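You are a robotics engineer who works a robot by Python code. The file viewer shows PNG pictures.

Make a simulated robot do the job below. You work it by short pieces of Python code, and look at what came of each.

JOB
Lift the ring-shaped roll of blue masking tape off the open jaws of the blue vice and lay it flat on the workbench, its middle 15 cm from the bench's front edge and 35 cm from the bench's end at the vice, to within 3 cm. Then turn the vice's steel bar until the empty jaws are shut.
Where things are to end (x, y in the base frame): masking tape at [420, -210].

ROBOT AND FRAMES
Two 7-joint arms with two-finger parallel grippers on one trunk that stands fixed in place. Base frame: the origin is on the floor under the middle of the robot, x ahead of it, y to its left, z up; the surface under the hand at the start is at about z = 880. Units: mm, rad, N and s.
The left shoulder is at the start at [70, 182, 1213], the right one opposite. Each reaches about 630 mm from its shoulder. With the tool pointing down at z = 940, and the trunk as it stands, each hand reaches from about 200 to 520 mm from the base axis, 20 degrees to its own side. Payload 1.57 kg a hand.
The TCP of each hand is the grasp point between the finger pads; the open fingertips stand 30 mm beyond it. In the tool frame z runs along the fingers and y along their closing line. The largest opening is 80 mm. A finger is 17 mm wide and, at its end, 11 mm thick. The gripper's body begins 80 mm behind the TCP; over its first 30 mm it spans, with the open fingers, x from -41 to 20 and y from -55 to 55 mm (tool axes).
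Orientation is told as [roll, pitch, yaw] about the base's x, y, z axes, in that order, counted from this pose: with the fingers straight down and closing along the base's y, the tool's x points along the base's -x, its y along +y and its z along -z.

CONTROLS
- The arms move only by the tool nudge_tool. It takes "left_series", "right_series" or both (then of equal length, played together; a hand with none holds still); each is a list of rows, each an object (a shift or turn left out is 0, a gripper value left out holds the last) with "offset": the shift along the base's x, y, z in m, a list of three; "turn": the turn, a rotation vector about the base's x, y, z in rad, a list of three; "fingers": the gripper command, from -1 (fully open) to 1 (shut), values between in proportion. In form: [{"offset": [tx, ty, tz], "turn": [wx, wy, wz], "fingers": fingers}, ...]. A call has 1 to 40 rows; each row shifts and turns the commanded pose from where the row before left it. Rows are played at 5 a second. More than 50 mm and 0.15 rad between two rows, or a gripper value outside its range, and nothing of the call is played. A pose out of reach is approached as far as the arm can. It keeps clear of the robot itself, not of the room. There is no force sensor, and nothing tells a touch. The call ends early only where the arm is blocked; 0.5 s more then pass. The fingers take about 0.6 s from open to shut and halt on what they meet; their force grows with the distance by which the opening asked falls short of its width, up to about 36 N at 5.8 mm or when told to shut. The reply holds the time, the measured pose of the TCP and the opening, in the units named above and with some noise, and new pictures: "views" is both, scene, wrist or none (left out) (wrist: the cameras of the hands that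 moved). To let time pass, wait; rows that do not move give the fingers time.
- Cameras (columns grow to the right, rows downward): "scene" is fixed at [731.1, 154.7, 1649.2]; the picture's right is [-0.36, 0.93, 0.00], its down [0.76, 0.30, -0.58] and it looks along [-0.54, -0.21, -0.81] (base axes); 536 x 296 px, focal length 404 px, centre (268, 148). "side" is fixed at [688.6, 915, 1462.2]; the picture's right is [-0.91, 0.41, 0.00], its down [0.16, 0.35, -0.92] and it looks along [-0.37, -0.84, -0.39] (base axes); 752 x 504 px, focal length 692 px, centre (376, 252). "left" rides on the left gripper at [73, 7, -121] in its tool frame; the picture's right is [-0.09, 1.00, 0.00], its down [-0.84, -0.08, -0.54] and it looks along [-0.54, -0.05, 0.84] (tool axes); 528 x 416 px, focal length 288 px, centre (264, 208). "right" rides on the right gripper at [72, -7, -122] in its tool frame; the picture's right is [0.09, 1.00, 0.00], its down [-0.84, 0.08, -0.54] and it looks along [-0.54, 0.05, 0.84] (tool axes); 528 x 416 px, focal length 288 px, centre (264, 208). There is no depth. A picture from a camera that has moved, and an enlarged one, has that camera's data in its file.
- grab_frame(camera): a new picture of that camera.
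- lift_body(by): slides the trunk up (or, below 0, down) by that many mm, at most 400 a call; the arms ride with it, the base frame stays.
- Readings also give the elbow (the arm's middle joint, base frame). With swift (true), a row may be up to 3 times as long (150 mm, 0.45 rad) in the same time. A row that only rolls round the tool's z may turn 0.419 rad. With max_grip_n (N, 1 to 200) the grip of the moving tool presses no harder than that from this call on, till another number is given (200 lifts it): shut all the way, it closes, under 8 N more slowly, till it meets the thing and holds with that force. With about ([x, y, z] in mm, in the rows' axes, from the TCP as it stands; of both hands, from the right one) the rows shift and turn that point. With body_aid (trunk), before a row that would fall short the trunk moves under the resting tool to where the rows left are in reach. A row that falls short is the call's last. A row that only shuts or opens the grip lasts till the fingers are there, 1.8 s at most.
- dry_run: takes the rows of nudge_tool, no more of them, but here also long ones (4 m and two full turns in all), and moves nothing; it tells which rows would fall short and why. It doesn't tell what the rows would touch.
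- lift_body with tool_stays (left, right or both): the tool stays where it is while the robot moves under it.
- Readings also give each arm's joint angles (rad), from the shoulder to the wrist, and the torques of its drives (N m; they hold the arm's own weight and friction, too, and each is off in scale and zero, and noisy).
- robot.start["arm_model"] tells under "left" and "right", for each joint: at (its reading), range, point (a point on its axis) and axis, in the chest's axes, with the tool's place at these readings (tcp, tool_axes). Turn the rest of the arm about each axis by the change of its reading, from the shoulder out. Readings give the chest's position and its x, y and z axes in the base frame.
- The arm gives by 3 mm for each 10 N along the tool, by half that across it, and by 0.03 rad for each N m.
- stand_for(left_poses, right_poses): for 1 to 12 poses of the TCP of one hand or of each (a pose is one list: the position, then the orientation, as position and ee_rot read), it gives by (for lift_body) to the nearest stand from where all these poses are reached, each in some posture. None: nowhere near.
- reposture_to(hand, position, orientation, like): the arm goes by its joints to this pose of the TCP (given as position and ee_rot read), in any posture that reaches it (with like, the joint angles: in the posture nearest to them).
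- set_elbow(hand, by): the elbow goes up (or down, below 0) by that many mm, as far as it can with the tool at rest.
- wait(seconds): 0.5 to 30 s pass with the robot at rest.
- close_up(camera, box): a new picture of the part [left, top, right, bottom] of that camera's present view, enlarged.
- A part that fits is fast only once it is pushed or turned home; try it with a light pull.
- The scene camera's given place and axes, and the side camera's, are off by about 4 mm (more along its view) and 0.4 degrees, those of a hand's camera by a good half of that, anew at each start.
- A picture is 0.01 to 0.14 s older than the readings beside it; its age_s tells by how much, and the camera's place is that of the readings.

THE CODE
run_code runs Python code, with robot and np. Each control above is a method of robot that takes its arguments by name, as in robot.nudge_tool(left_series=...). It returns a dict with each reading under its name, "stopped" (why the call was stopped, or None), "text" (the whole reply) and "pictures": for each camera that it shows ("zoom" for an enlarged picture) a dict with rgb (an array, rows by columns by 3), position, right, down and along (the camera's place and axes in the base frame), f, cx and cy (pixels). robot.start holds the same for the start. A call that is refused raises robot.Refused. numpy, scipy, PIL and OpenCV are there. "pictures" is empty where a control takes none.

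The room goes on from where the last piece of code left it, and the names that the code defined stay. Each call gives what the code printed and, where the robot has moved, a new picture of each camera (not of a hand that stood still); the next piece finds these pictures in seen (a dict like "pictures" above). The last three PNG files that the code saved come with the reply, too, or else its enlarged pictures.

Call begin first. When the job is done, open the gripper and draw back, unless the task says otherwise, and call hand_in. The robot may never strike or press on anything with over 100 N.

Request:
begin()

```text
The code runs in /workdir/runs/start0.
time_s: 0.0
left_position: [381.7, 217.7, 1218.1]
left_ee_rot: [0.001, 0.001, 0.0]
left_finger_gap: 79.9
left_joint angles: [2.295, 0.632, -1.78, 1.145, -1.121, 2.011, -2.587]
left_joint torques: [5.61, -1.24, 2.27, -1.31, 0.01, -0.02, -0.01]
left_elbow: [215.6, 290.9, 1333.5]
right_position: [416.4, -177.7, 1196.5]
right_ee_rot: [-0.001, -0.001, 0.001]
right_finger_gap: 80.0
right_joint angles: [2.15, 0.445, -1.714, 0.956, -1.197, 1.958, -2.595]
right_joint torques: [6.48, -0.62, 2.42, -0.73, 0.01, 0.01, 0.02]
right_elbow: [242.3, -256.1, 1322.5]
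trunk travel left (down, up): [-850.0, 90.0]
chest position: [2.3, 0.6, 1211.7]
chest axes: [[1.0, 0.0, -0.0031], [0.0, 1.0, -0.0002], [0.0031, 0.0002, 1.0]]
at 0 s; pictures: scene, right, left, side
```

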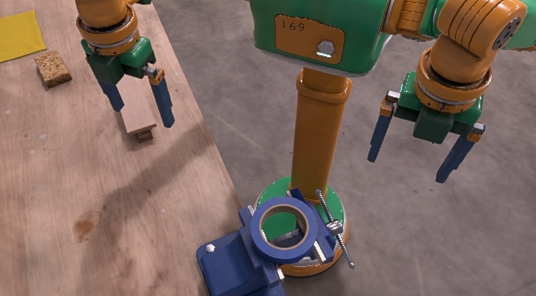

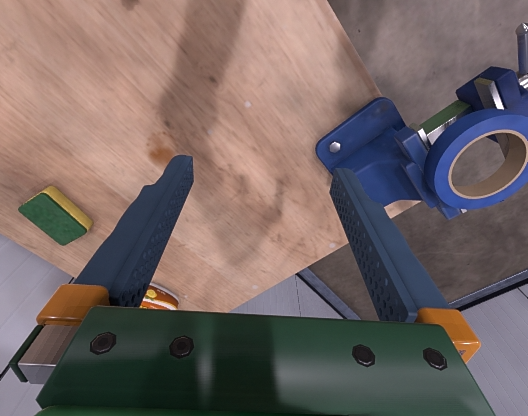

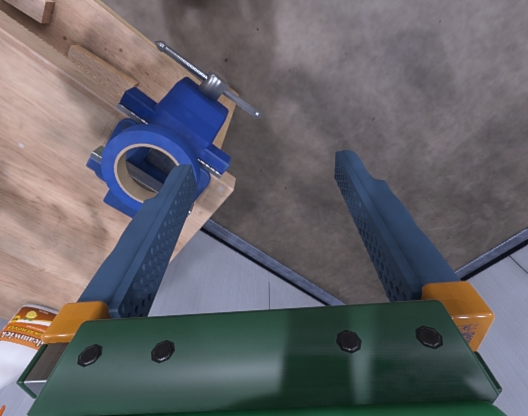

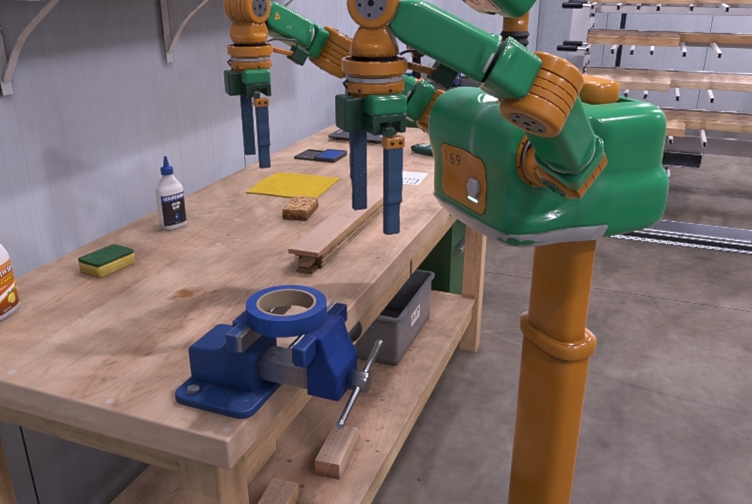

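```python
import json
print(robot.start.keys())
for k,v in robot.start['pictures'].items():
    print(k,{a:(np.round(b,4).tolist() if a!='rgb' else b.shape) for a,b in v.items()})
print(json.dumps(robot.start['arm_model'],default=lambda o:np.asarray(o).tolist()))
r=robot.close_up(camera='side',box=[160,260,410,440])
r=robot.close_up(camera='scene',box=[185,170,375,296])
r=robot.close_up(camera='left',box=[70,20,290,240])
```

```text
dict_keys(['stopped', 'text', 'time_s', 'left_position', 'left_ee_rot', 'left_finger_gap', 'left_joint angles', 'left_joint torques', 'left_elbow', 'right_position', 'right_ee_rot', 'right_finger_gap', 'right_joint angles', 'right_joint torques', 'right_elbow', 'trunk travel left (down, up)', 'chest position', 'chest axes', 'pictures', 'arm_model'])
scene {'position': [731.1, 154.7, 1649.2], 'right': [-0.3637, 0.9315, 0.0], 'down': [0.7566, 0.2954, -0.5834], 'along': [-0.5434, -0.2122, -0.8122], 'f': 404.1, 'cx': 268.0, 'cy': 148.0, 'age_s': 0.081, 'rgb': (296, 536, 3)}
right {'position': [343.9, -185.3, 1316.7], 'right': [-0.093, 0.9956, -0.0001], 'down': [0.8365, 0.0782, 0.5424], 'along': [0.5401, 0.0503, -0.8402], 'f': 288.4, 'cx': 264.0, 'cy': 208.0, 'age_s': 0.082, 'rgb': (416, 528, 3)}
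left {'position': [307.7, 223.5, 1340.3], 'right': [0.0916, 0.9958, 0.0003], 'down': [0.8366, -0.0771, 0.5424], 'along': [0.5402, -0.0495, -0.8401], 'f': 288.4, 'cx': 264.0, 'cy': 208.0, 'age_s': 0.09, 'rgb': (416, 528, 3)}
side {'position': [688.6, 915.0, 1462.2], 'right': [-0.9142, 0.4053, 0.0], 'down': [0.1566, 0.3532, -0.9223], 'along': [-0.3738, -0.8432, -0.3864], 'f': 692.4, 'cx': 376.0, 'cy': 252.0, 'age_s': 0.096, 'rgb': (504, 752, 3)}
{"left": {"at": [2.29581, 0.63163, -1.77971, 1.14563, -1.1212, 2.01132, -2.58728], "range": [[-1.15192, 2.96706], [-0.40143, 2.56563], [-2.56563, 2.56563], [0.03491, 2.51327], [-2.86234, 2.86234], [-2.00713, 2.00713], [-3.00197, 3.00197]], "point": [[66.3, 129.5, 0.0], [66.3, 181.8, 0.0], [105.8, 220.4, 35.2], [210.6, 293.0, 122.5], [267.1, 281.7, 159.1], [372.3, 216.5, 218.1], [372.6, 216.5, 163.1]], "axis": [[0.0, -1.0, -0.0002], [-0.6654, -0.0002, 0.7465], [-0.6024, -0.5904, -0.5371], [0.5595, 0.1676, -0.8117], [-0.7671, 0.4757, -0.4305], [0.5259, 0.8505, 0.0027], [-0.0052, 0.0001, 1.0]], "slides": [false, false, false, false, false, false, false], "tcp": [373.4, 216.4, 8.1], "tool_axes": [[-1.0, -0.0005, -0.0052], [-0.0005, 1.0, -0.0001], [0.0052, -0.0001, -1.0]]}, "right": {"at": [2.15112, 0.44523, -1.71322, 0.95557, -1.19764, 1.95756, -2.59513], "range": [[-1.15192, 2.96706], [-0.40143, 2.56563], [-2.56563, 2.56563], [0.03491, 2.51327], [-2.86234, 2.86234], [-2.00713, 2.00713], [-3.00197, 3.00197]], "point": [[66.3, -130.1, 0.0], [66.3, -182.3, 0.0], [115.6, -210.5, 32.5], [240.5, -256.4, 111.1], [299.6, -244.8, 143.4], [407.8, -178.8, 195.7], [408.1, -178.7, 140.7]], "axis": [[0.0, -1.0, -0.0002], [0.5508, 0.0002, -0.8346], [0.7533, -0.4307, 0.4971], [-0.4942, 0.1279, 0.8599], [0.7891, 0.4811, 0.382], [-0.5198, 0.8543, -0.0019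], [0.0054, 0.001, -1.0]], "slides": [false, false, false, false, false, false, false], "tcp": [408.9, -178.6, -14.3], "tool_axes": [[-1.0, -0.0003, -0.0054], [-0.0003, 1.0, 0.001], [0.0054, 0.001, -1.0]]}}
at 0 s; pictures: 002_zoom.png, 003_zoom.png, 004_zoom.png
```

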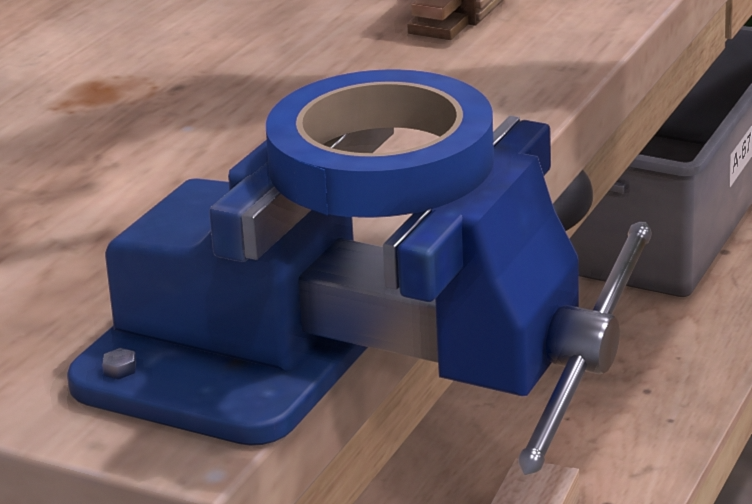

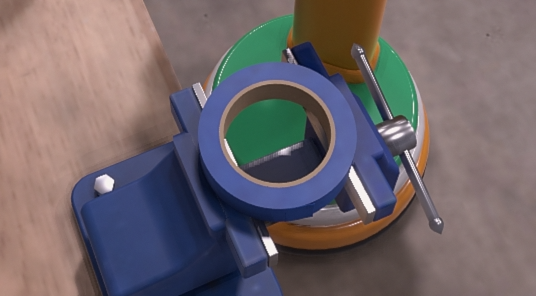

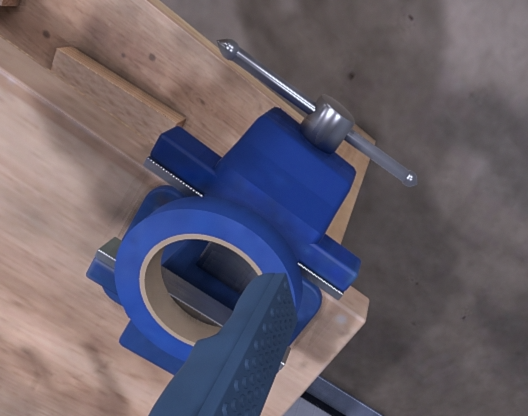

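```python
from PIL import Image, ImageDraw
import cv2
from scipy.spatial.transform import Rotation as Rot
np.set_printoptions(precision=3,suppress=True,linewidth=160)
def ray(p,u,v):
    d=np.array(p['along'])+np.array(p['right'])*(u-p['cx'])/p['f']+np.array(p['down'])*(v-p['cy'])/p['f']
    return np.array(p['position'],float),d/np.linalg.norm(d)
def proj(p,X):
    d=np.array(X,float)-np.array(p['position'])
    z=d@np.array(p['along'])
    return np.stack([p['cx']+p['f']*(d@np.array(p['right']))/z,p['cy']+p['f']*(d@np.array(p['down']))/z],-1)
def tri(*obs):
    A=np.zeros((3,3));b=np.zeros(3);rs=[]
    for p,u,v in obs:
        o,d=ray(p,u,v);M=np.eye(3)-np.outer(d,d);A+=M;b+=M@o;rs.append((o,M))
    X=np.linalg.solve(A,b)
    return X,np.array([np.linalg.norm(M@(X-o)) for o,M in rs])
def onz(p,u,v,z):
    o,d=ray(p,u,v);return o+d*(z-o[2])/d[2]
def zoom(cam,box):
    return robot.close_up(camera=cam,box=box)['pictures']['zoom']
P0=robot.start['pictures']
zs=zoom('side',[160,260,410,440]);zc=zoom('scene',[185,170,375,296]);zl=zoom('left',[70,20,290,240]);zr=zoom('right',[300,10,528,240])
print('tipA',tri((zs,640,231),(zc,356,47),(zl,222,45)))
print('tipB',tri((zs,529,467),(zc,440,231),(zl,413,181)))
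print('hub',tri((zs,588,337),(zc,397,136),(zl,328,122)))
print('tape',tri((zs,380,118),(zc,278,133),(zl,205,291)))
print('bolt',tri((P0['right'],335,147),(zc,104,184)))
for n,z in (('zs',zs),('zc',zc),('zl',zl),('zr',zr)):print(n,z['f'],z['cx'],z['cy'],z['rgb'].shape)
Image.fromarray(zr['rgb']).save('a.png')
```

```text
tipA (array([319.113,  97.298, 941.779]), array([1.901, 2.806, 2.924]))
tipB (array([427.637, 207.155, 895.928]), array([0.897, 3.217, 2.654]))
hub (array([373.645, 152.184, 921.417]), array([0.283, 3.057, 2.918]))
tape (array([ 451.421,   72.32 , 1022.592]), array([0.831, 3.255, 3.079]))
bolt (array([493.019, -60.95 , 895.17 ]), array([1.659, 1.659]))
zs 1938.6 630.8 -22.4 (504, 752, 3)
zc 949.4 239.8 -51.7 (296, 536, 3)
zl 545.4 422.8 355.5 (416, 528, 3)
zr 521.7 50.5 358.1 (416, 528, 3)
at 0 s; pictures: a.png
```

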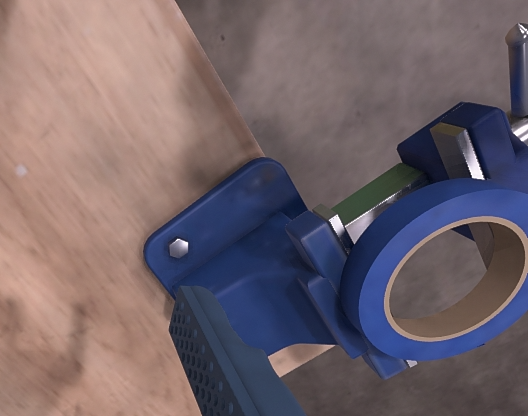

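```python
R0=np.diag([-1.,1,-1])
def Rof(e): return Rot.from_euler('xyz',e).as_matrix()@R0
def eof(R): return Rot.from_matrix(R@R0.T).as_euler('xyz')
ST={'r':robot.start}
def pose(h):
    r=ST['r'];return np.array(r[h+'_position'],float),Rof(r[h+'_ee_rot'])
def show(r,hs=('left','right')):
    print('t',r['time_s'],'stopped',r['stopped'])
    for h in hs:
        print(h,r[h+'_position'],r[h+'_ee_rot'],'gap',r[h+'_finger_gap'],'q',r[h+'_joint angles'],'tq',r[h+'_joint torques'],'elb',r[h+'_elbow'])
def rows_to(p0,Ra,p1,Rb,step=30,astep=0.12,f=None):
    dp=np.array(p1,float)-p0; w=Rot.from_matrix(Rb@Ra.T).as_rotvec()
    n=int(max(1,np.ceil(np.linalg.norm(dp)/step),np.ceil(np.linalg.norm(w)/astep)))
    row={'offset':(dp/n/1000).tolist(),'turn':(w/n).tolist()}
    if f is not None: row['fingers']=f
    return [dict(row) for i in range(n)]
def play(h,rows,views=None,**kw):
    for i in range(0,len(rows),40):
        k=dict(kw)
        if views and i+40>=len(rows):k['views']=views
        r=robot.nudge_tool(**{h+'_series':rows[i:i+40]},**k);ST['r']=r
        if r['stopped']: print('STOPPED',r['stopped']);break
    return r
def goto(h,p=None,R=None,step=30,astep=0.12,f=None,views=None,**kw):
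    p0,Ra=pose(h)
    return play(h,rows_to(p0,Ra,p0 if p is None else p,Ra if R is None else R,step,astep,f),views,**kw)
def dry(h,p=None,R=None):
    p0,Ra=pose(h)
    return robot.dry_run(**{h+'_series':rows_to(p0,Ra,p0 if p is None else p,Ra if R is None else R,50,0.15)})['text']
S=P0['side'];C=P0['scene'];L=P0['left'];Rr=P0['right']
print('corner',tri((S,230,437),(L,235,178)))
for nm,p,uv in [('scene edge',C,(153,0)),('scene edge',C,(238,208)),('right edge',Rr,(328,0)),('right edge',Rr,(381,95)),('side corner',S,(230,437)),('side end',S,(0,378)),('left end',L,(235,178)),('left end',L,(172,259)),('r end',Rr,(232,311)),('r end',Rr,(420,201))]:
    print(nm,onz(p,*uv,880))
print('jaw mov corner A',tri((zs,388,247),(zc,374,209),(zl,340,293)))
print('jaw mov corner B',tri((zs,510,117),(zc,283,50),(zl,146,160)))
print('jaw fix corner A',tri((zs,255,218),(zc,277,251)))
z1=zoom('side',[130,380,330,504])
```

```text
corner (array([551.292, 143.485, 868.733]), array([10.249, 10.249]))
scene edge [-190.347 -597.724  880.   ]
scene edge [385.31  -48.544 880.   ]
right edge [ 314.168 -109.111  880.   ]
right edge [416.333  -9.601 880.   ]
side corner [560.546 147.452 880.   ]
side end [ 847.369 -134.425  880.   ]
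left end [535.636 150.795 880.   ]
left end [715.211 -12.004 880.   ]
r end [ 917.522 -207.079  880.   ]
r end [584.142 115.04  880.   ]
jaw mov corner A (array([472.4  , 152.637, 997.69 ]), array([1.793, 2.523, 2.345]))
jaw mov corner B (array([373.548,  49.935, 997.188]), array([1.425, 1.787, 2.001]))
jaw fix corner A (array([524.587, 101.534, 998.179]), array([0.139, 0.139]))
at 0 s; pictures: 009_zoom.png
```

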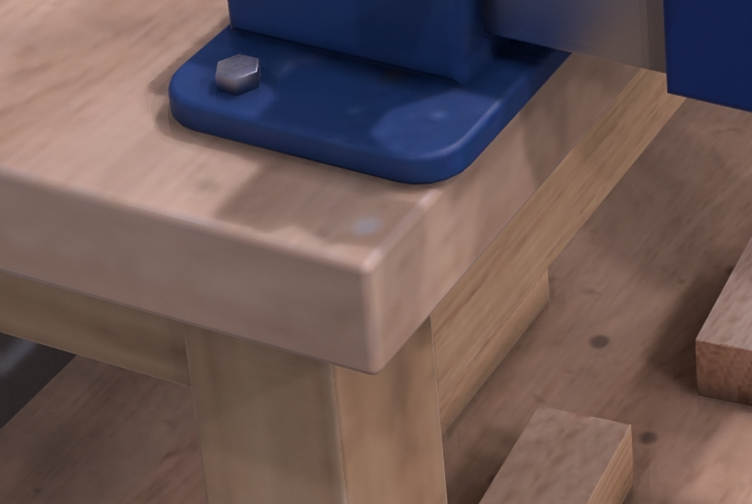

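```python
print(dry('left',[320,340,1218]))
Rg=Rof([0,0,-np.pi/4])
print(dry('right',[418,39,1130],Rg))
print(dry('right',[418,39,1130],Rof([0,0,0])))
print(robot.stand_for(right_poses=[[418,39,1130,0,0,-np.pi/4],[418,39,1030,0,0,-np.pi/4],[388,-242,910,0,0,-np.pi/4],[388,-242,1060,0,0,-np.pi/4]])['text'])
```

```text
every row is in reach
right hand would fall short: row 6 (row 6: joint 2 at its end (1 is at the shoulder); short by 19.0 mm and 0.07 rad; the last pose is in reach with the trunk moved by 50.0 mm; with body_aid the robot looks for a place from which the rows are in reach)
right hand would fall short: row 5 (row 5: joint 2 at its end (1 is at the shoulder); short by 12.0 mm and 0.0 rad; the last pose is in reach with the trunk moved by 50.0 mm; with body_aid the robot looks for a place from which the rows are in reach)
by: None
at 0 s; pictures: scene, side
```

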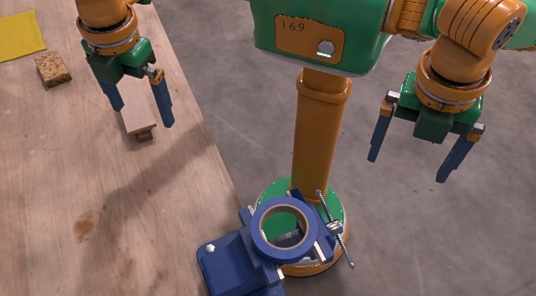

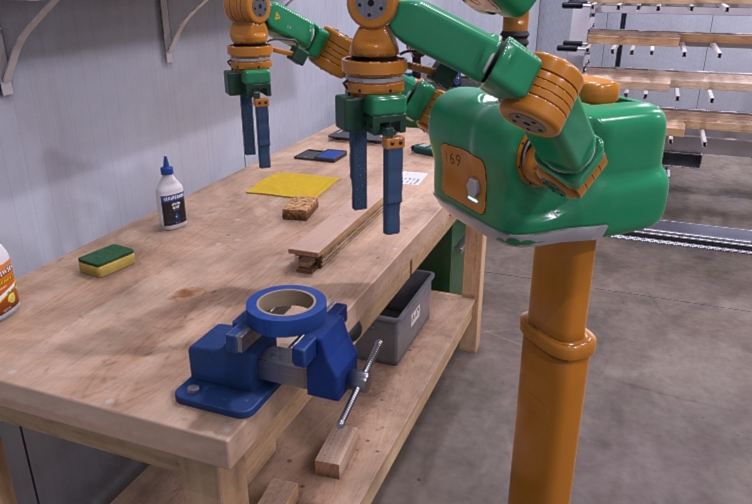

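```python
from scipy.optimize import least_squares
AM=robot.start['arm_model']
CH0=np.array(robot.start['chest position']);CA0=np.array(robot.start['chest axes']).T
def fk(h,q,ch=None,pts=False):
    m=AM[h];R=np.eye(3);t=np.zeros(3);P=[]
    ch=np.array(ST['r']['chest position']) if ch is None else np.array(ch)
    for i in range(7):
        a=np.array(m['axis'][i]);a=a/np.linalg.norm(a);p=np.array(m['point'][i])
        P.append(ch+CA0@(R@p+t))
        Ri=Rot.from_rotvec(a*(q[i]-m['at'][i])).as_matrix()
        t=R@(p-Ri@p)+t;R=R@Ri
    X=ch+CA0@(R@np.array(m['tcp'])+t);T=CA0@R@np.array(m['tool_axes']).T
    return (X,T,np.array(P)) if pts else (X,T)
print(fk('right',robot.start['right_joint angles']))
def ik(h,p,R,q0,ch=None,marg=0.05,w=2.0):
    rg=np.array(AM[h]['range']);q0=np.clip(q0,rg[:,0]+marg+1e-4,rg[:,1]-marg-1e-4)
    def f(q):
        X,T=fk(h,q,ch)
        return np.r_[X-p,300*Rot.from_matrix(T@R.T).as_rotvec(),w*(q-q0)]
    s=least_squares(f,q0,bounds=(rg[:,0]+marg,rg[:,1]-marg))
    return s.x,np.linalg.norm(s.fun[:6])
qr=np.array(robot.start['right_joint angles']);ql=np.array(robot.start['left_joint angles'])
for yaw,g in ((-np.pi/4,[418,39]),(0,[451,26]),(np.pi/4,[484,39]),(np.pi/2,[405,72])):
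  for dz in (-100,0,80):
    ch=CH0+[0,0,dz]
    off=np.array(g)-[451,72]
    out=[]
    for p in ([*g,1100],[*g,1030],[420+off[0],-210+off[1],910]):
        q,e=ik('right',np.array(p,float),Rof([0,0,yaw]),qr,ch);out.append((q.round(2).tolist(),round(e,1)))
    print(round(yaw,2),dz,out)
```

```text
(array([ 410.954, -177.986, 1195.641]), array([[-1.   , -0.001,  0.   ],
       [-0.001,  1.   ,  0.   ],
       [-0.   ,  0.   , -1.   ]]))
-0.79 -100 [([2.1, -0.35, -1.58, 0.3, -1.23, 1.93, -1.64], np.float64(30.8)), ([1.93, -0.35, -1.59, 0.38, -1.31, 1.81, -1.6], np.float64(9.9)), ([1.84, 0.93, -1.92, 1.6, -1.41, 1.44, -1.72], np.float64(0.1))]
-0.79 0 [([1.86, -0.35, -1.62, 0.4, -1.33, 1.75, -1.58], np.float64(3.7)), ([1.74, -0.28, -1.82, 0.61, -1.24, 1.54, -1.5], np.float64(0.0)), ([1.55, 0.87, -1.97, 1.51, -1.56, 1.16, -1.72], np.float64(0.1))]
-0.79 80 [([1.71, -0.28, -1.83, 0.62, -1.25, 1.51, -1.49], np.float64(0.0)), ([1.52, -0.31, -1.89, 0.55, -1.34, 1.37, -1.51], np.float64(0.0)), ([1.31, 0.73, -1.98, 1.25, -1.59, 0.96, -1.79], np.float64(0.1))]
0 -100 [([2.08, -0.34, -1.67, 0.21, -1.2, 1.89, -2.53], np.float64(47.0)), ([1.91, -0.35, -1.61, 0.25, -1.34, 1.79, -2.51], np.float64(26.1)), ([1.77, 0.82, -1.87, 1.32, -1.4, 1.46, -2.67], np.float64(0.0))]
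0 0 [([1.83, -0.35, -1.61, 0.27, -1.38, 1.73, -2.5], np.float64(19.8)), ([1.66, -0.35, -1.63, 0.3, -1.47, 1.6, -2.49], np.float64(11.6)), ([1.51, 0.76, -1.92, 1.21, -1.47, 1.19, -2.7], np.float64(0.0))]
0 80 [([1.63, -0.35, -1.63, 0.3, -1.48, 1.58, -2.49], np.float64(11.2)), ([1.45, -0.35, -1.64, 0.29, -1.58, 1.43, -2.49], np.float64(13.3)), ([1.26, 0.6, -1.91, 0.9, -1.45, 1.01, -2.83], np.float64(0.0))]
0.79 -100 [([1.95, -0.16, -1.28, 0.7, -1.57, 1.86, -2.95], np.float64(88.0)), ([1.82, -0.16, -1.39, 0.74, -1.57, 1.74, -2.95], np.float64(69.9)), ([1.8, 0.78, -1.91, 1.65, -1.57, 1.37, -2.95], np.float64(79.3))]
0.79 0 [([1.77, -0.15, -1.44, 0.75, -1.57, 1.68, -2.95], np.float64(64.4)), ([1.64, -0.16, -1.58, 0.76, -1.57, 1.52, -2.95], np.float64(56.9)), ([1.75, 0.64, -2.33, 1.54, -1.57, 0.91, -2.95], np.float64(70.8))]
0.79 80 [([1.63, -0.16, -1.6, 0.76, -1.57, 1.5, -2.95], np.float64(56.4)), ([1.5, -0.18, -1.74, 0.74, -1.57, 1.33, -2.95], np.float64(57.4)), ([1.56, 0.51, -2.47, 1.34, -1.57, 0.65, -2.95], np.float64(70.6))]
1.57 -100 [([1.85, -0.09, -1.11, 1.42, -1.49, 1.96, -2.95], np.float64(124.3)), ([1.74, -0.08, -1.25, 1.5, -1.57, 1.85, -2.95], np.float64(110.8)), ([2.22, 0.57, -2.52, 2.32, -1.78, 0.91, -2.95], np.float64(115.1))]
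1.57 0 [([1.73, -0.06, -1.37, 1.53, -1.57, 1.72, -2.95], np.float64(106.6)), ([1.75, -0.05, -1.69, 1.55, -1.57, 1.41, -2.95], np.float64(98.0)), ([1.85, 0.58, -2.52, 2.09, -2.04, 0.85, -2.95], np.float64(91.6))]
1.57 80 [([1.75, -0.06, -1.74, 1.55, -1.57, 1.36, -2.95], np.float64(96.8)), ([1.74, -0.14, -2.04, 1.5, -1.57, 1.06, -2.95], np.float64(90.2)), ([1.56, 0.56, -2.52, 1.82, -2.23, 0.71, -2.95], np.float64(80.2))]
at 0 s; pictures: none, as the robot has not moved
```

```python
r=goto('left',[320,340,1200]);
r=robot.lift_body(by=70);ST['r']=r;show(r)
print(dry('right',[418,39,1110],Rg))
```

```text
t 4.2 stopped None
left [319.5, 339.2, 1271.0] [-0.001, 0.001, 0.0] gap 79.9 q [2.724, 1.026, -2.302, 1.367, -1.117, 1.983, -2.915] tq [3.35, -4.18, 2.77, -1.51, -0.04, 0.07, -0.01] elb [133.1, 360.8, 1388.9]
right [416.8, -176.2, 1265.7] [-0.001, 0.001, 0.001] gap 80.0 q [2.15, 0.438, -1.717, 0.941, -1.197, 1.96, -2.602] tq [6.98, -0.95, 2.47, -0.89, 0.03, 0.1, -0.05] elb [245.8, -253.4, 1393.2]
every row is in reach
at 4 s; pictures: scene, right, left, side
```

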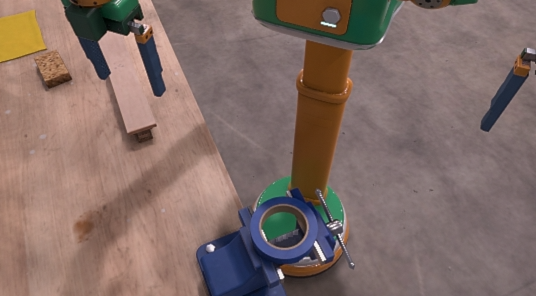

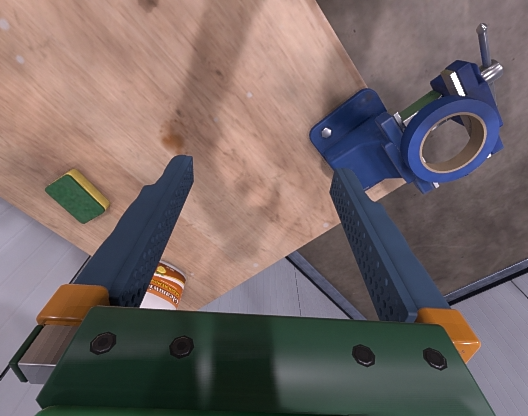

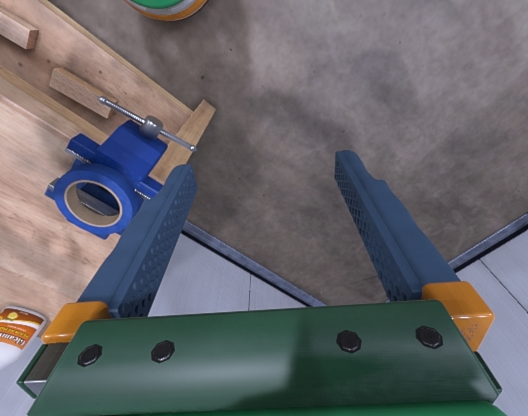

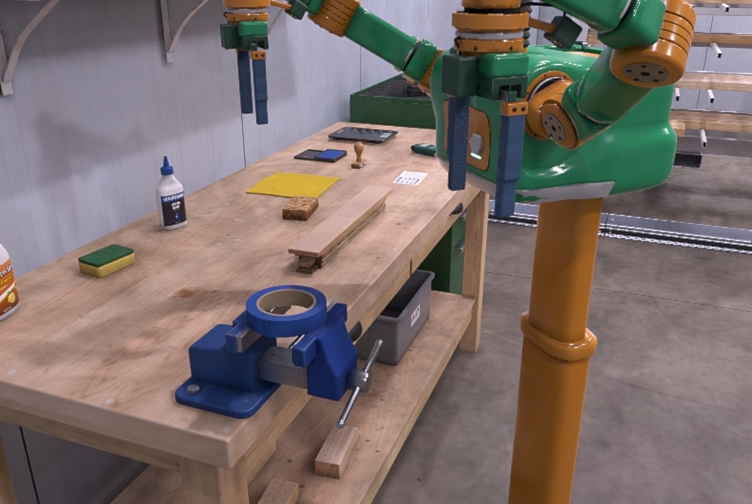

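```python
P1=dict(seen)
r=goto('right',[418,39,1110],Rg,views='both');show(r)
P2=r['pictures']
print('target px',proj(P2['scene'],[420,-210,880]),proj(P2['side'],[420,-210,880]),proj(P1['right'],[420,-210,880]))
print('plank corners',tri((P1['scene'],127,135),(P1['side'],288,250)),tri((P1['scene'],156,125),(P1['side'],318,256)))
```

```text
t 7.4 stopped None
left [319.6, 339.7, 1271.5] [-0.001, 0.001, 0.0] gap 79.9 q [2.724, 1.023, -2.3, 1.367, -1.115, 1.984, -2.913] tq [3.73, -3.84, 2.44, -1.66, -0.07, 0.0, -0.02] elb [135.0, 356.7, 1394.0]
right [416.8, 38.6, 1110.5] [0.0, -0.002, -0.79] gap 80.0 q [1.78, -0.232, -1.813, 0.719, -1.223, 1.536, -1.431] tq [6.39, 0.21, 2.45, -0.83, 0.09, 0.1, -0.04] elb [273.8, -110.8, 1318.7]
Traceback (most recent call last):
  File "code7", line 5, in <module>
    print('target px',proj(P2['scene'],[420,-210,880]),proj(P2['side'],[420,-210,880]),proj(P1['right'],[420,-210,880]))
                                                            ~~^^^^^^^^
KeyError: 'side'
at 7 s; pictures: scene, right, side
```

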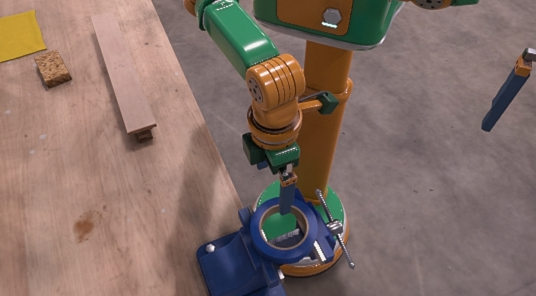

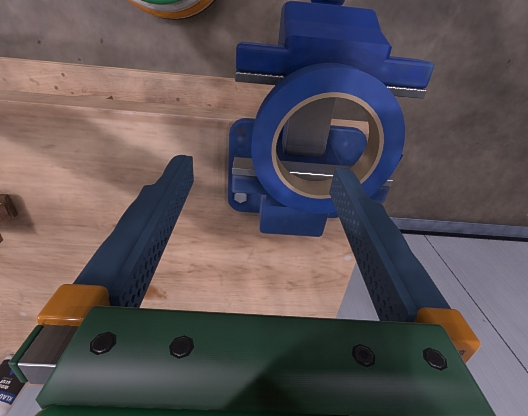

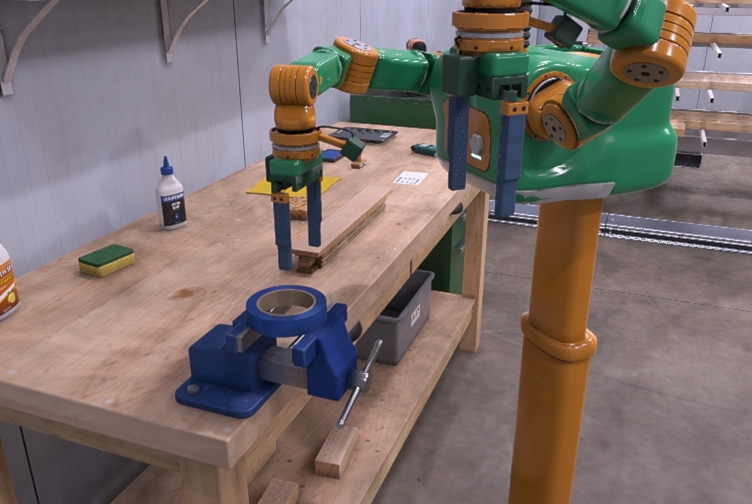

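```python
P2=dict(seen)
print('target px',proj(P2['scene'],[420,-210,880]),proj(P2['side'],[420,-210,880]),proj(P1['right'],[420,-210,880]))
print('plank corners',tri((P1['scene'],127,135),(P1['side'],288,250)),tri((P1['scene'],156,125),(P1['side'],318,256)))
z2=zoom('right',[220,0,450,240])
def circ(c,r,n=90):
    t=np.linspace(0,2*np.pi,n);return np.array(c)+np.stack([r*np.cos(t),r*np.sin(t),0*t],1)
def overlay(p,curves,name,sc=1):
    im=Image.fromarray(p['rgb']).resize((int(p['rgb'].shape[1]*sc),int(p['rgb'].shape[0]*sc)),Image.LANCZOS);d=ImageDraw.Draw(im)
    for c in curves:
        for u,v in np.atleast_2d(proj(p,c))*sc: d.ellipse([u-1,v-1,u+1,v+1],fill=(255,0,0))
    im.save(name)
overlay(z2,[circ([451,72,1022],38),circ([451,72,1022],54)],'a.png',2)
for uv in [(273,148),(384,146),(330,92),(327,199),(251,147),(405,140)]:
    print(uv,onz(P2['right'],*uv,1022))
for uv in [(236,77),(426,92),(233,168),(392,181)]:
    print('jaw',uv,onz(P2['right'],*uv,998))
```

```text
target px [162.905 197.001] [261.643 305.019] [245.115  76.826]
plank corners (array([ 325.683, -347.174,  921.143]), array([0.792, 0.792])) (array([ 275.638, -302.828,  917.373]), array([0.675, 0.675]))
(273, 148) [ 428.012   38.199 1022.   ]
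(384, 146) [ 480.567  103.397 1022.   ]
(330, 92) [ 421.826   93.259 1022.   ]
(327, 199) [ 492.279   44.682 1022.   ]
(251, 147) [ 416.706   25.939 1022.   ]
(405, 140) [ 486.355  117.589 1022.   ]
jaw (236, 77) [375.038  46.575 998.   ]
jaw (426, 92) [475.588 150.16  998.   ]
jaw (233, 168) [427.341  -5.808 998.   ]
jaw (392, 181) [528.968  95.541 998.   ]
at 7 s; pictures: a.png
```

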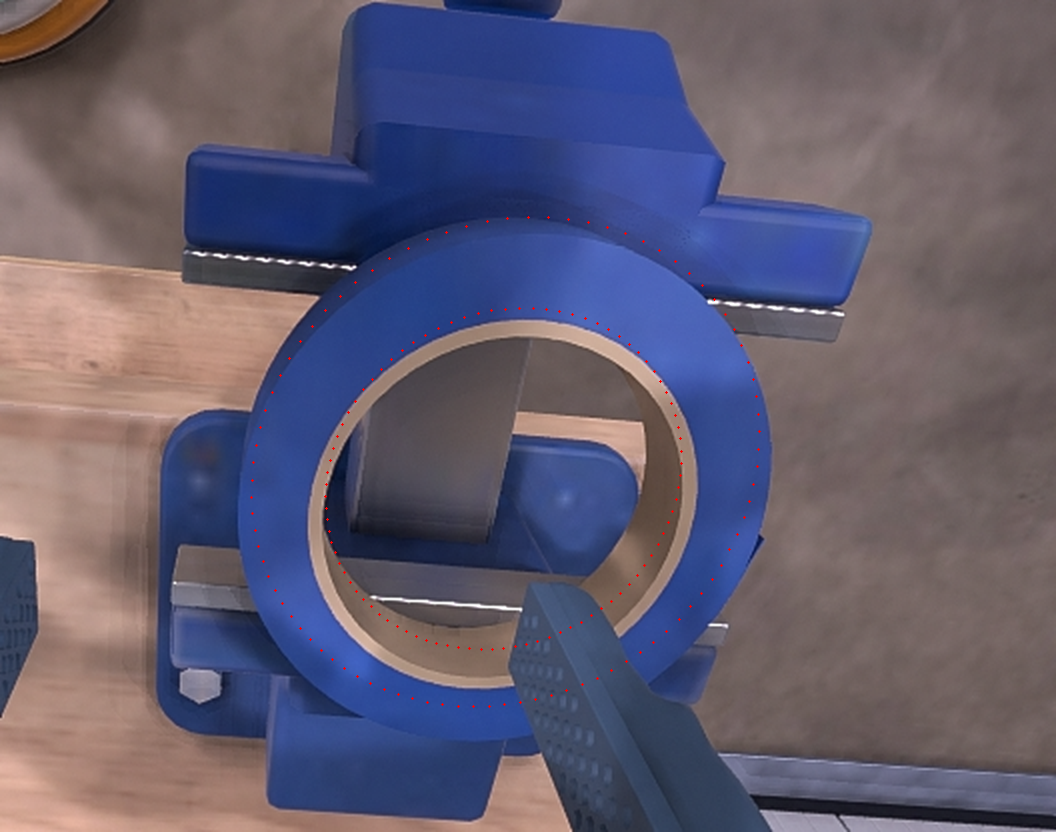

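```python
r=goto('right',[421,36,1062],Rg,step=15,f=-0.2,views='both');show(r,['right'])
z=zoom('side',[220,230,360,360]);z=zoom('right',[170,60,450,290])
```

```text
t 9.0 stopped None
right [417.2, 34.2, 1062.3] [-0.005, -0.003, -0.78] gap 47.9 q [1.67, -0.204, -1.866, 0.771, -1.278, 1.428, -1.421] tq [7.0, -0.18, 2.52, -0.68, 0.04, 0.0, -0.03] elb [275.7, -119.1, 1295.5]
at 9 s; pictures: scene, right, side, 023_zoom.png, 024_zoom.png
```

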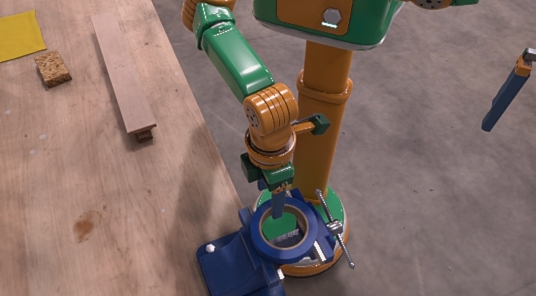

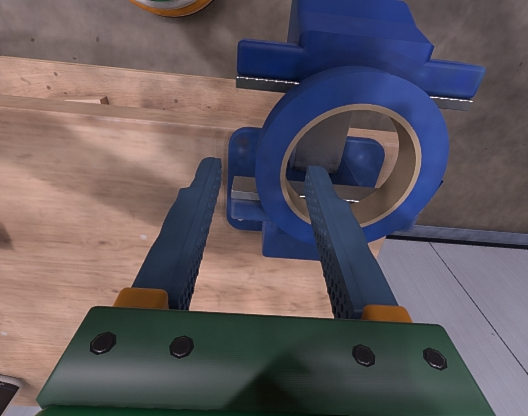

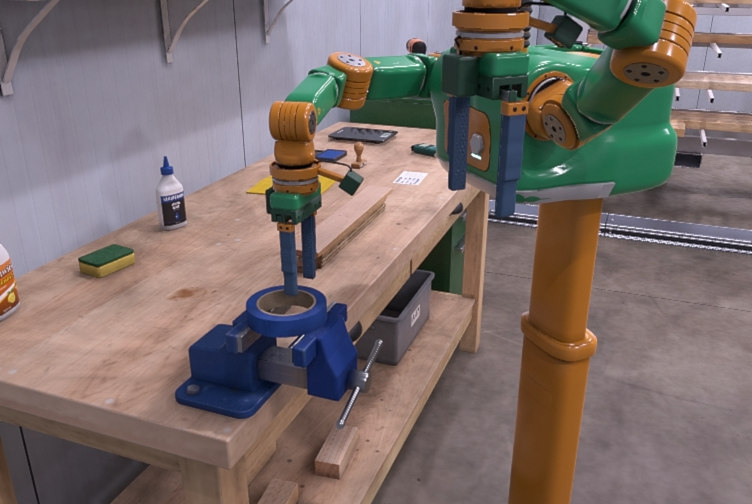

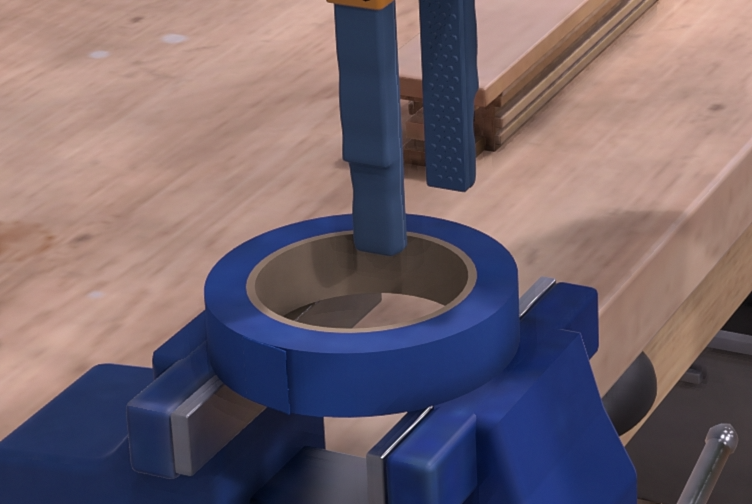

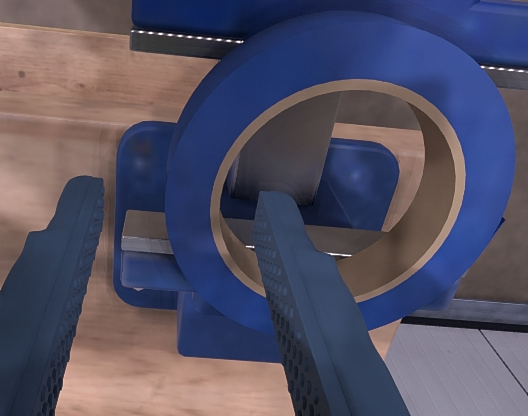

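```python
P3=dict(seen);z3=z
def corepts(p,seed,R):
    # outer edge of the tan core: transition from not-blue to blue going outward
    im=p['rgb'].astype(float);b=im[...,2]-im[...,0];out=[]
    from scipy.ndimage import map_coordinates
    for a in np.arange(0,360,6):
        rr=np.arange(0.75*R,1.35*R,0.25);u=seed[0]+rr*np.cos(np.radians(a));v=seed[1]+rr*np.sin(np.radians(a))
        s=map_coordinates(b,[v,u],order=1)
        i=np.where((s[:-1]<20)&(s[1:]>=20))[0]
        if len(i) and s[max(0,i[0]-12):i[0]+1].min()<-15 and s[i[0]:i[0]+16].max()>55: out.append((u[i[0]]+.5,v[i[0]]+.5))
    return np.array(out)
obs=[(z2,corepts(z2,(251,252),93)),(z3,corepts(z3,(338,192),120)),(zr,corepts(zr,(460,280),68))]
print([len(o[1]) for o in obs])
def res(x):
    o=[]
    for p,pts in obs:
        for u,v in pts:
            X=onz(p,u,v,x[2]);o.append(np.hypot(X[0]-x[0],X[1]-x[1])-x[3])
    return np.array(o)
s=least_squares(res,[455,70,1022,41],loss='soft_l1');print(s.x,np.std(s.fun))
overlay(z3,[circ(s.x[:3],s.x[3]),circ(s.x[:3],57.5)],'a.png',2)
```

```text
[48, 50, 47]
[ 453.26    69.613 1028.653   40.876] 0.609213291047254
at 9 s; pictures: a.png
```

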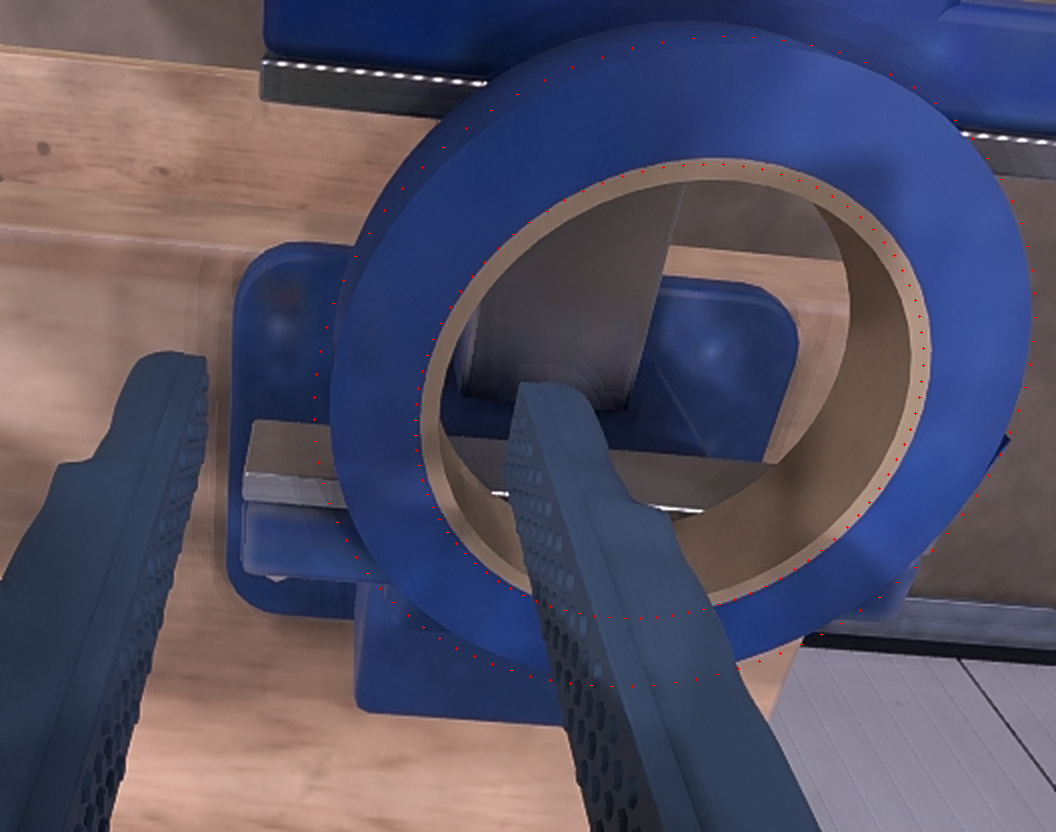

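```python
def fingerpts(h,gap=None):
    p,R=pose(h);g=(ST['r'][h+'_finger_gap'] if gap is None else gap)/2
    return np.array([p+R@np.array([x,s*(g+t),30]) for s in (-1,1) for x in (-8.5,8.5) for t in (0,11)])
zz=zoom('side',[240,240,340,345])
overlay(zz,[fingerpts('right'),circ([453.3,69.6,1028.6],40.9),circ([453.3,69.6,1022],40.9,30)],'a.png',1.5)
overlay(z3,[fingerpts('right')],'b.png',1.5)
zz2=zoom('scene',[240,170,330,270])
overlay(zz2,[fingerpts('right'),circ([453.3,69.6,1028.6],40.9),circ([453.3,69.6,1022],40.9,30)],'c.png',2)
```

```text
at 9 s; pictures: a.png, b.png, c.png
```

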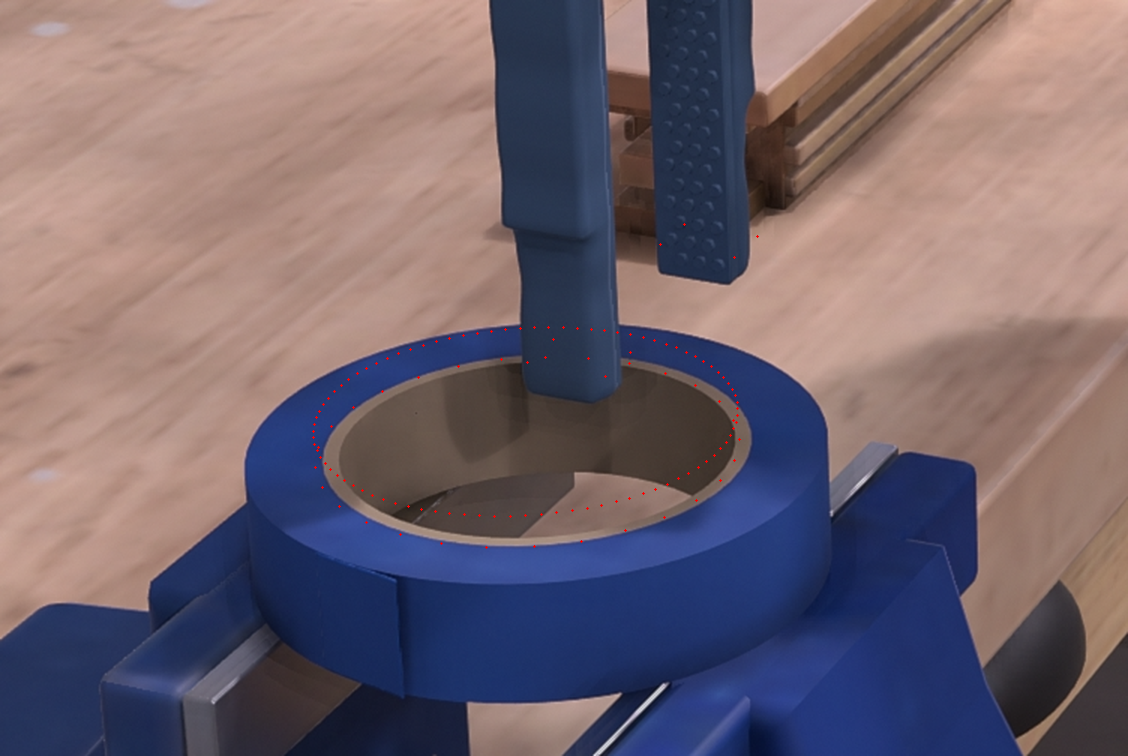

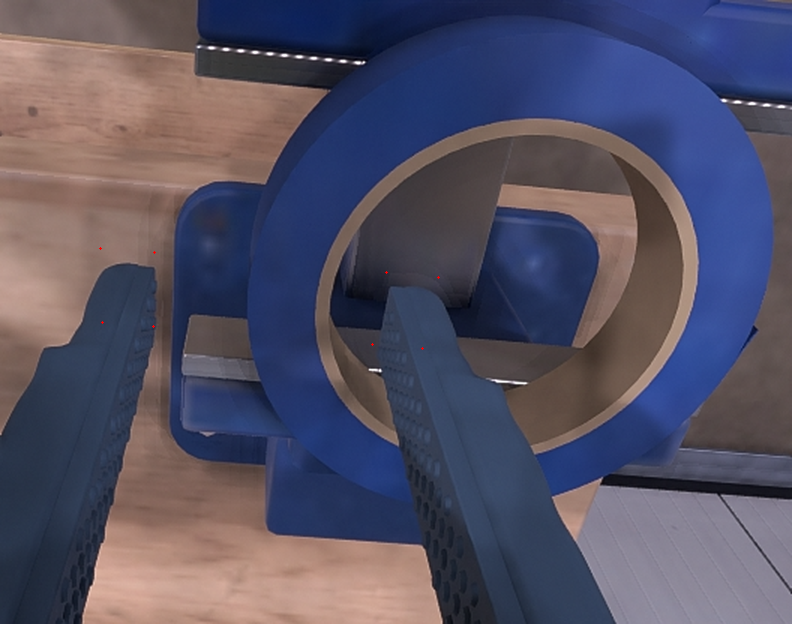

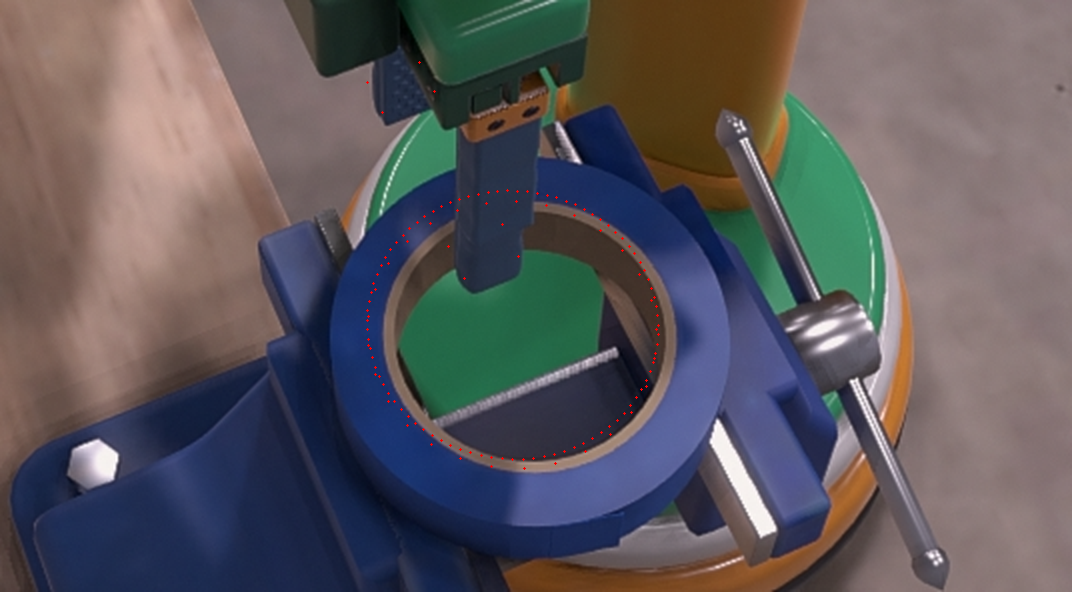

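```python
r=goto('right',[420.3,36.4,1039],Rg,step=8);show(r,['right'])
r=robot.wait(seconds=0.5);ST['r']=r;show(r,['right'])
z=zoom('side',[220,230,360,360]);z=zoom('right',[170,60,450,290])
```

```text
t 10.2 stopped None
right [421.0, 35.0, 1039.3] [0.002, 0.004, -0.788] gap 47.9 q [1.599, -0.239, -1.885, 0.686, -1.299, 1.384, -1.457] tq [6.58, -0.19, 2.17, -0.67, 0.06, 0.06, -0.04] elb [276.5, -111.4, 1279.5]
t 10.7 stopped None
right [421.0, 35.2, 1039.3] [0.002, 0.004, -0.788] gap 47.9 q [1.599, -0.239, -1.885, 0.686, -1.3, 1.384, -1.456] tq [7.09, 0.26, 2.01, -0.61, 0.02, -0.02, 0.03] elb [276.5, -111.4, 1279.5]
at 11 s; pictures: scene, right, side, 030_zoom.png, 031_zoom.png
```

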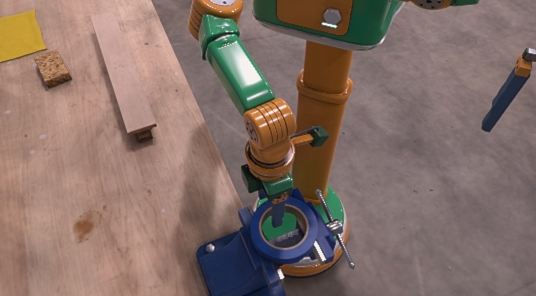

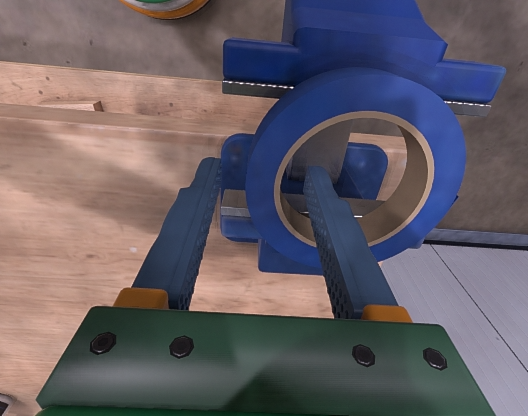

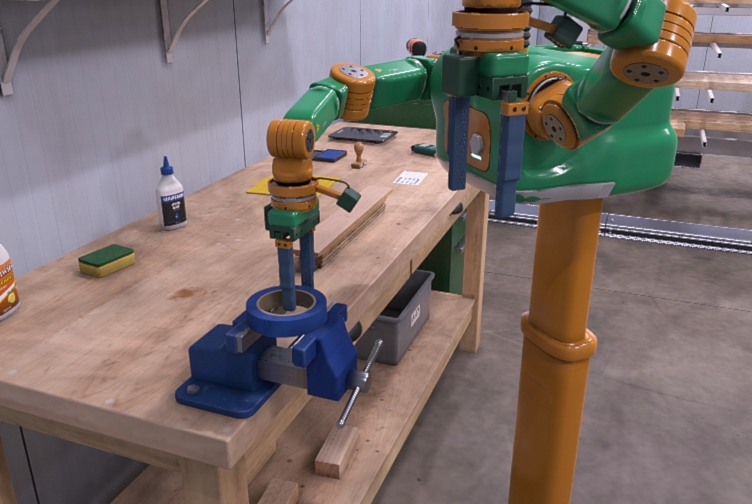

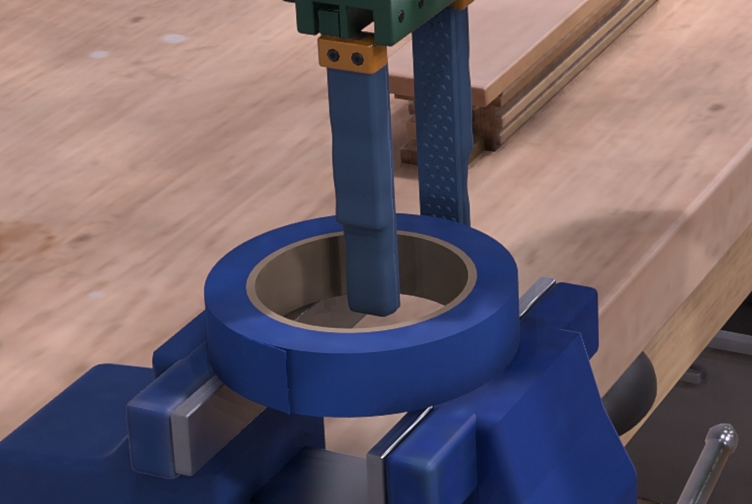

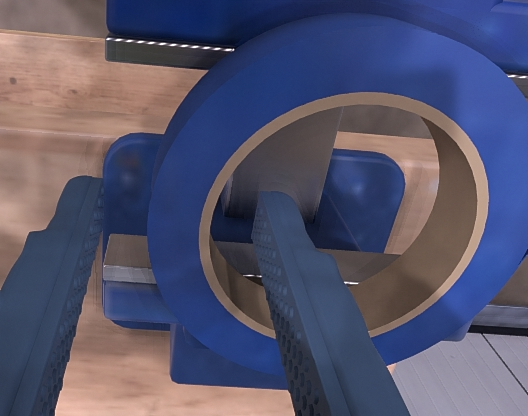

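```python
r=play('right',[{'fingers':0.3},{'fingers':0.5},{'fingers':1},{'fingers':1}],max_grip_n=30);show(r,['right'])
GP=pose('right')
r=play('right',[{'offset':[0,0,0.005]}]*2+[{'offset':[0,0,0.01]}]*4);show(r,['right'])
z=zoom('side',[200,190,380,360])
```

```text
t 12.3 stopped None
right [422.7, 36.0, 1039.9] [0.002, 0.002, -0.788] gap 17.7 q [1.6, -0.239, -1.887, 0.689, -1.3, 1.386, -1.454] tq [7.02, 0.25, 2.08, -0.65, 0.02, 0.03, -0.02] elb [277.2, -110.5, 1282.4]
t 13.9 stopped None
right [420.8, 38.4, 1089.6] [0.0, 0.002, -0.788] gap 17.7 q [1.721, -0.239, -1.824, 0.691, -1.255, 1.501, -1.452] tq [6.75, 0.09, 2.24, -0.81, 0.02, -0.02, -0.04] elb [276.0, -110.5, 1307.4]
at 14 s; pictures: scene, right, side, 035_zoom.png
```

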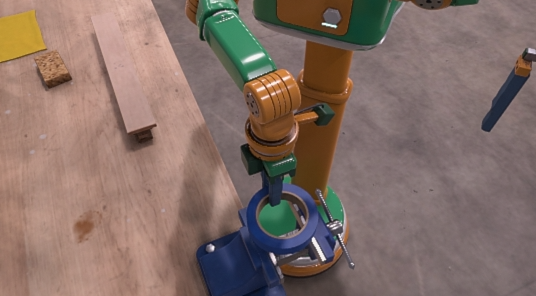

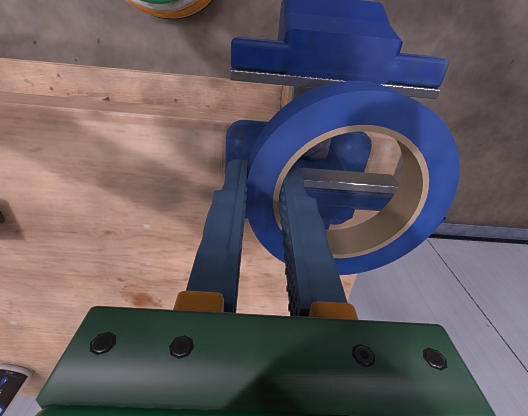

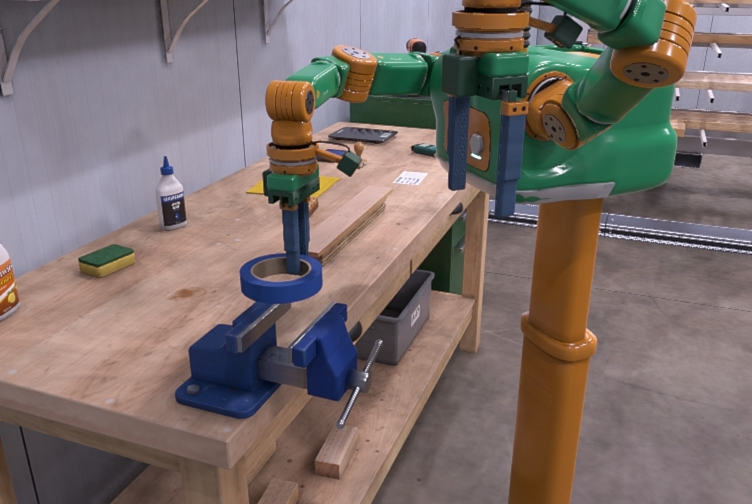

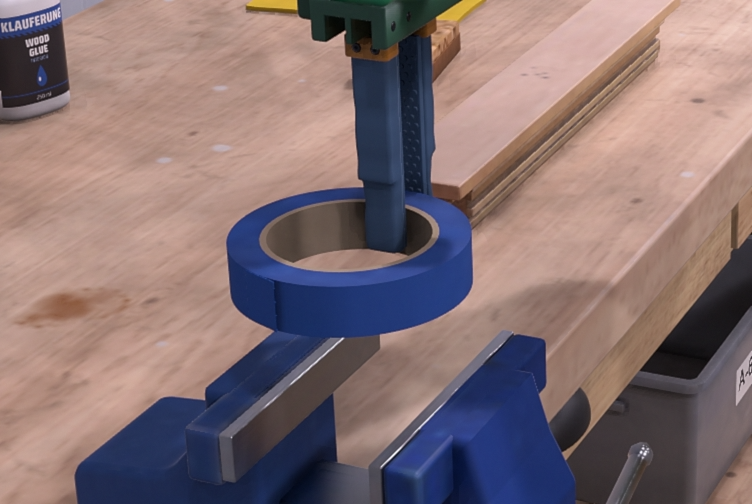

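```python
P4=dict(seen)
print(dry('right',[387,-243,1090],Rg))
r=goto('right',[387,-243,1090],Rg,step=25);show(r,['right'])
print(dry('right',[387,-243,915],Rg))
r=goto('right',[387,-243,970],Rg,step=20);show(r,['right'])
z5=zoom('right',[220,60,480,290]);z=zoom('side',[180,190,360,360])
```

```text
every row is in reach
t 17.5 stopped None
right [387.0, -246.7, 1088.1] [0.004, 0.002, -0.79] gap 17.7 q [1.936, 0.948, -2.002, 1.634, -1.367, 1.424, -1.726] tq [5.69, -0.79, 3.67, -0.38, -0.03, -0.08, 0.02] elb [206.9, -348.2, 1324.0]
every row is in reach
t 19.2 stopped None
right [386.8, -243.6, 969.7] [0.007, 0.001, -0.78] gap 17.7 q [1.611, 0.857, -2.101, 1.531, -1.52, 1.063, -1.707] tq [6.67, 0.14, 3.05, -0.1, -0.05, -0.1, 0.01] elb [225.8, -333.5, 1275.1]
at 19 s; pictures: scene, right, side, 041_zoom.png, 042_zoom.png
```

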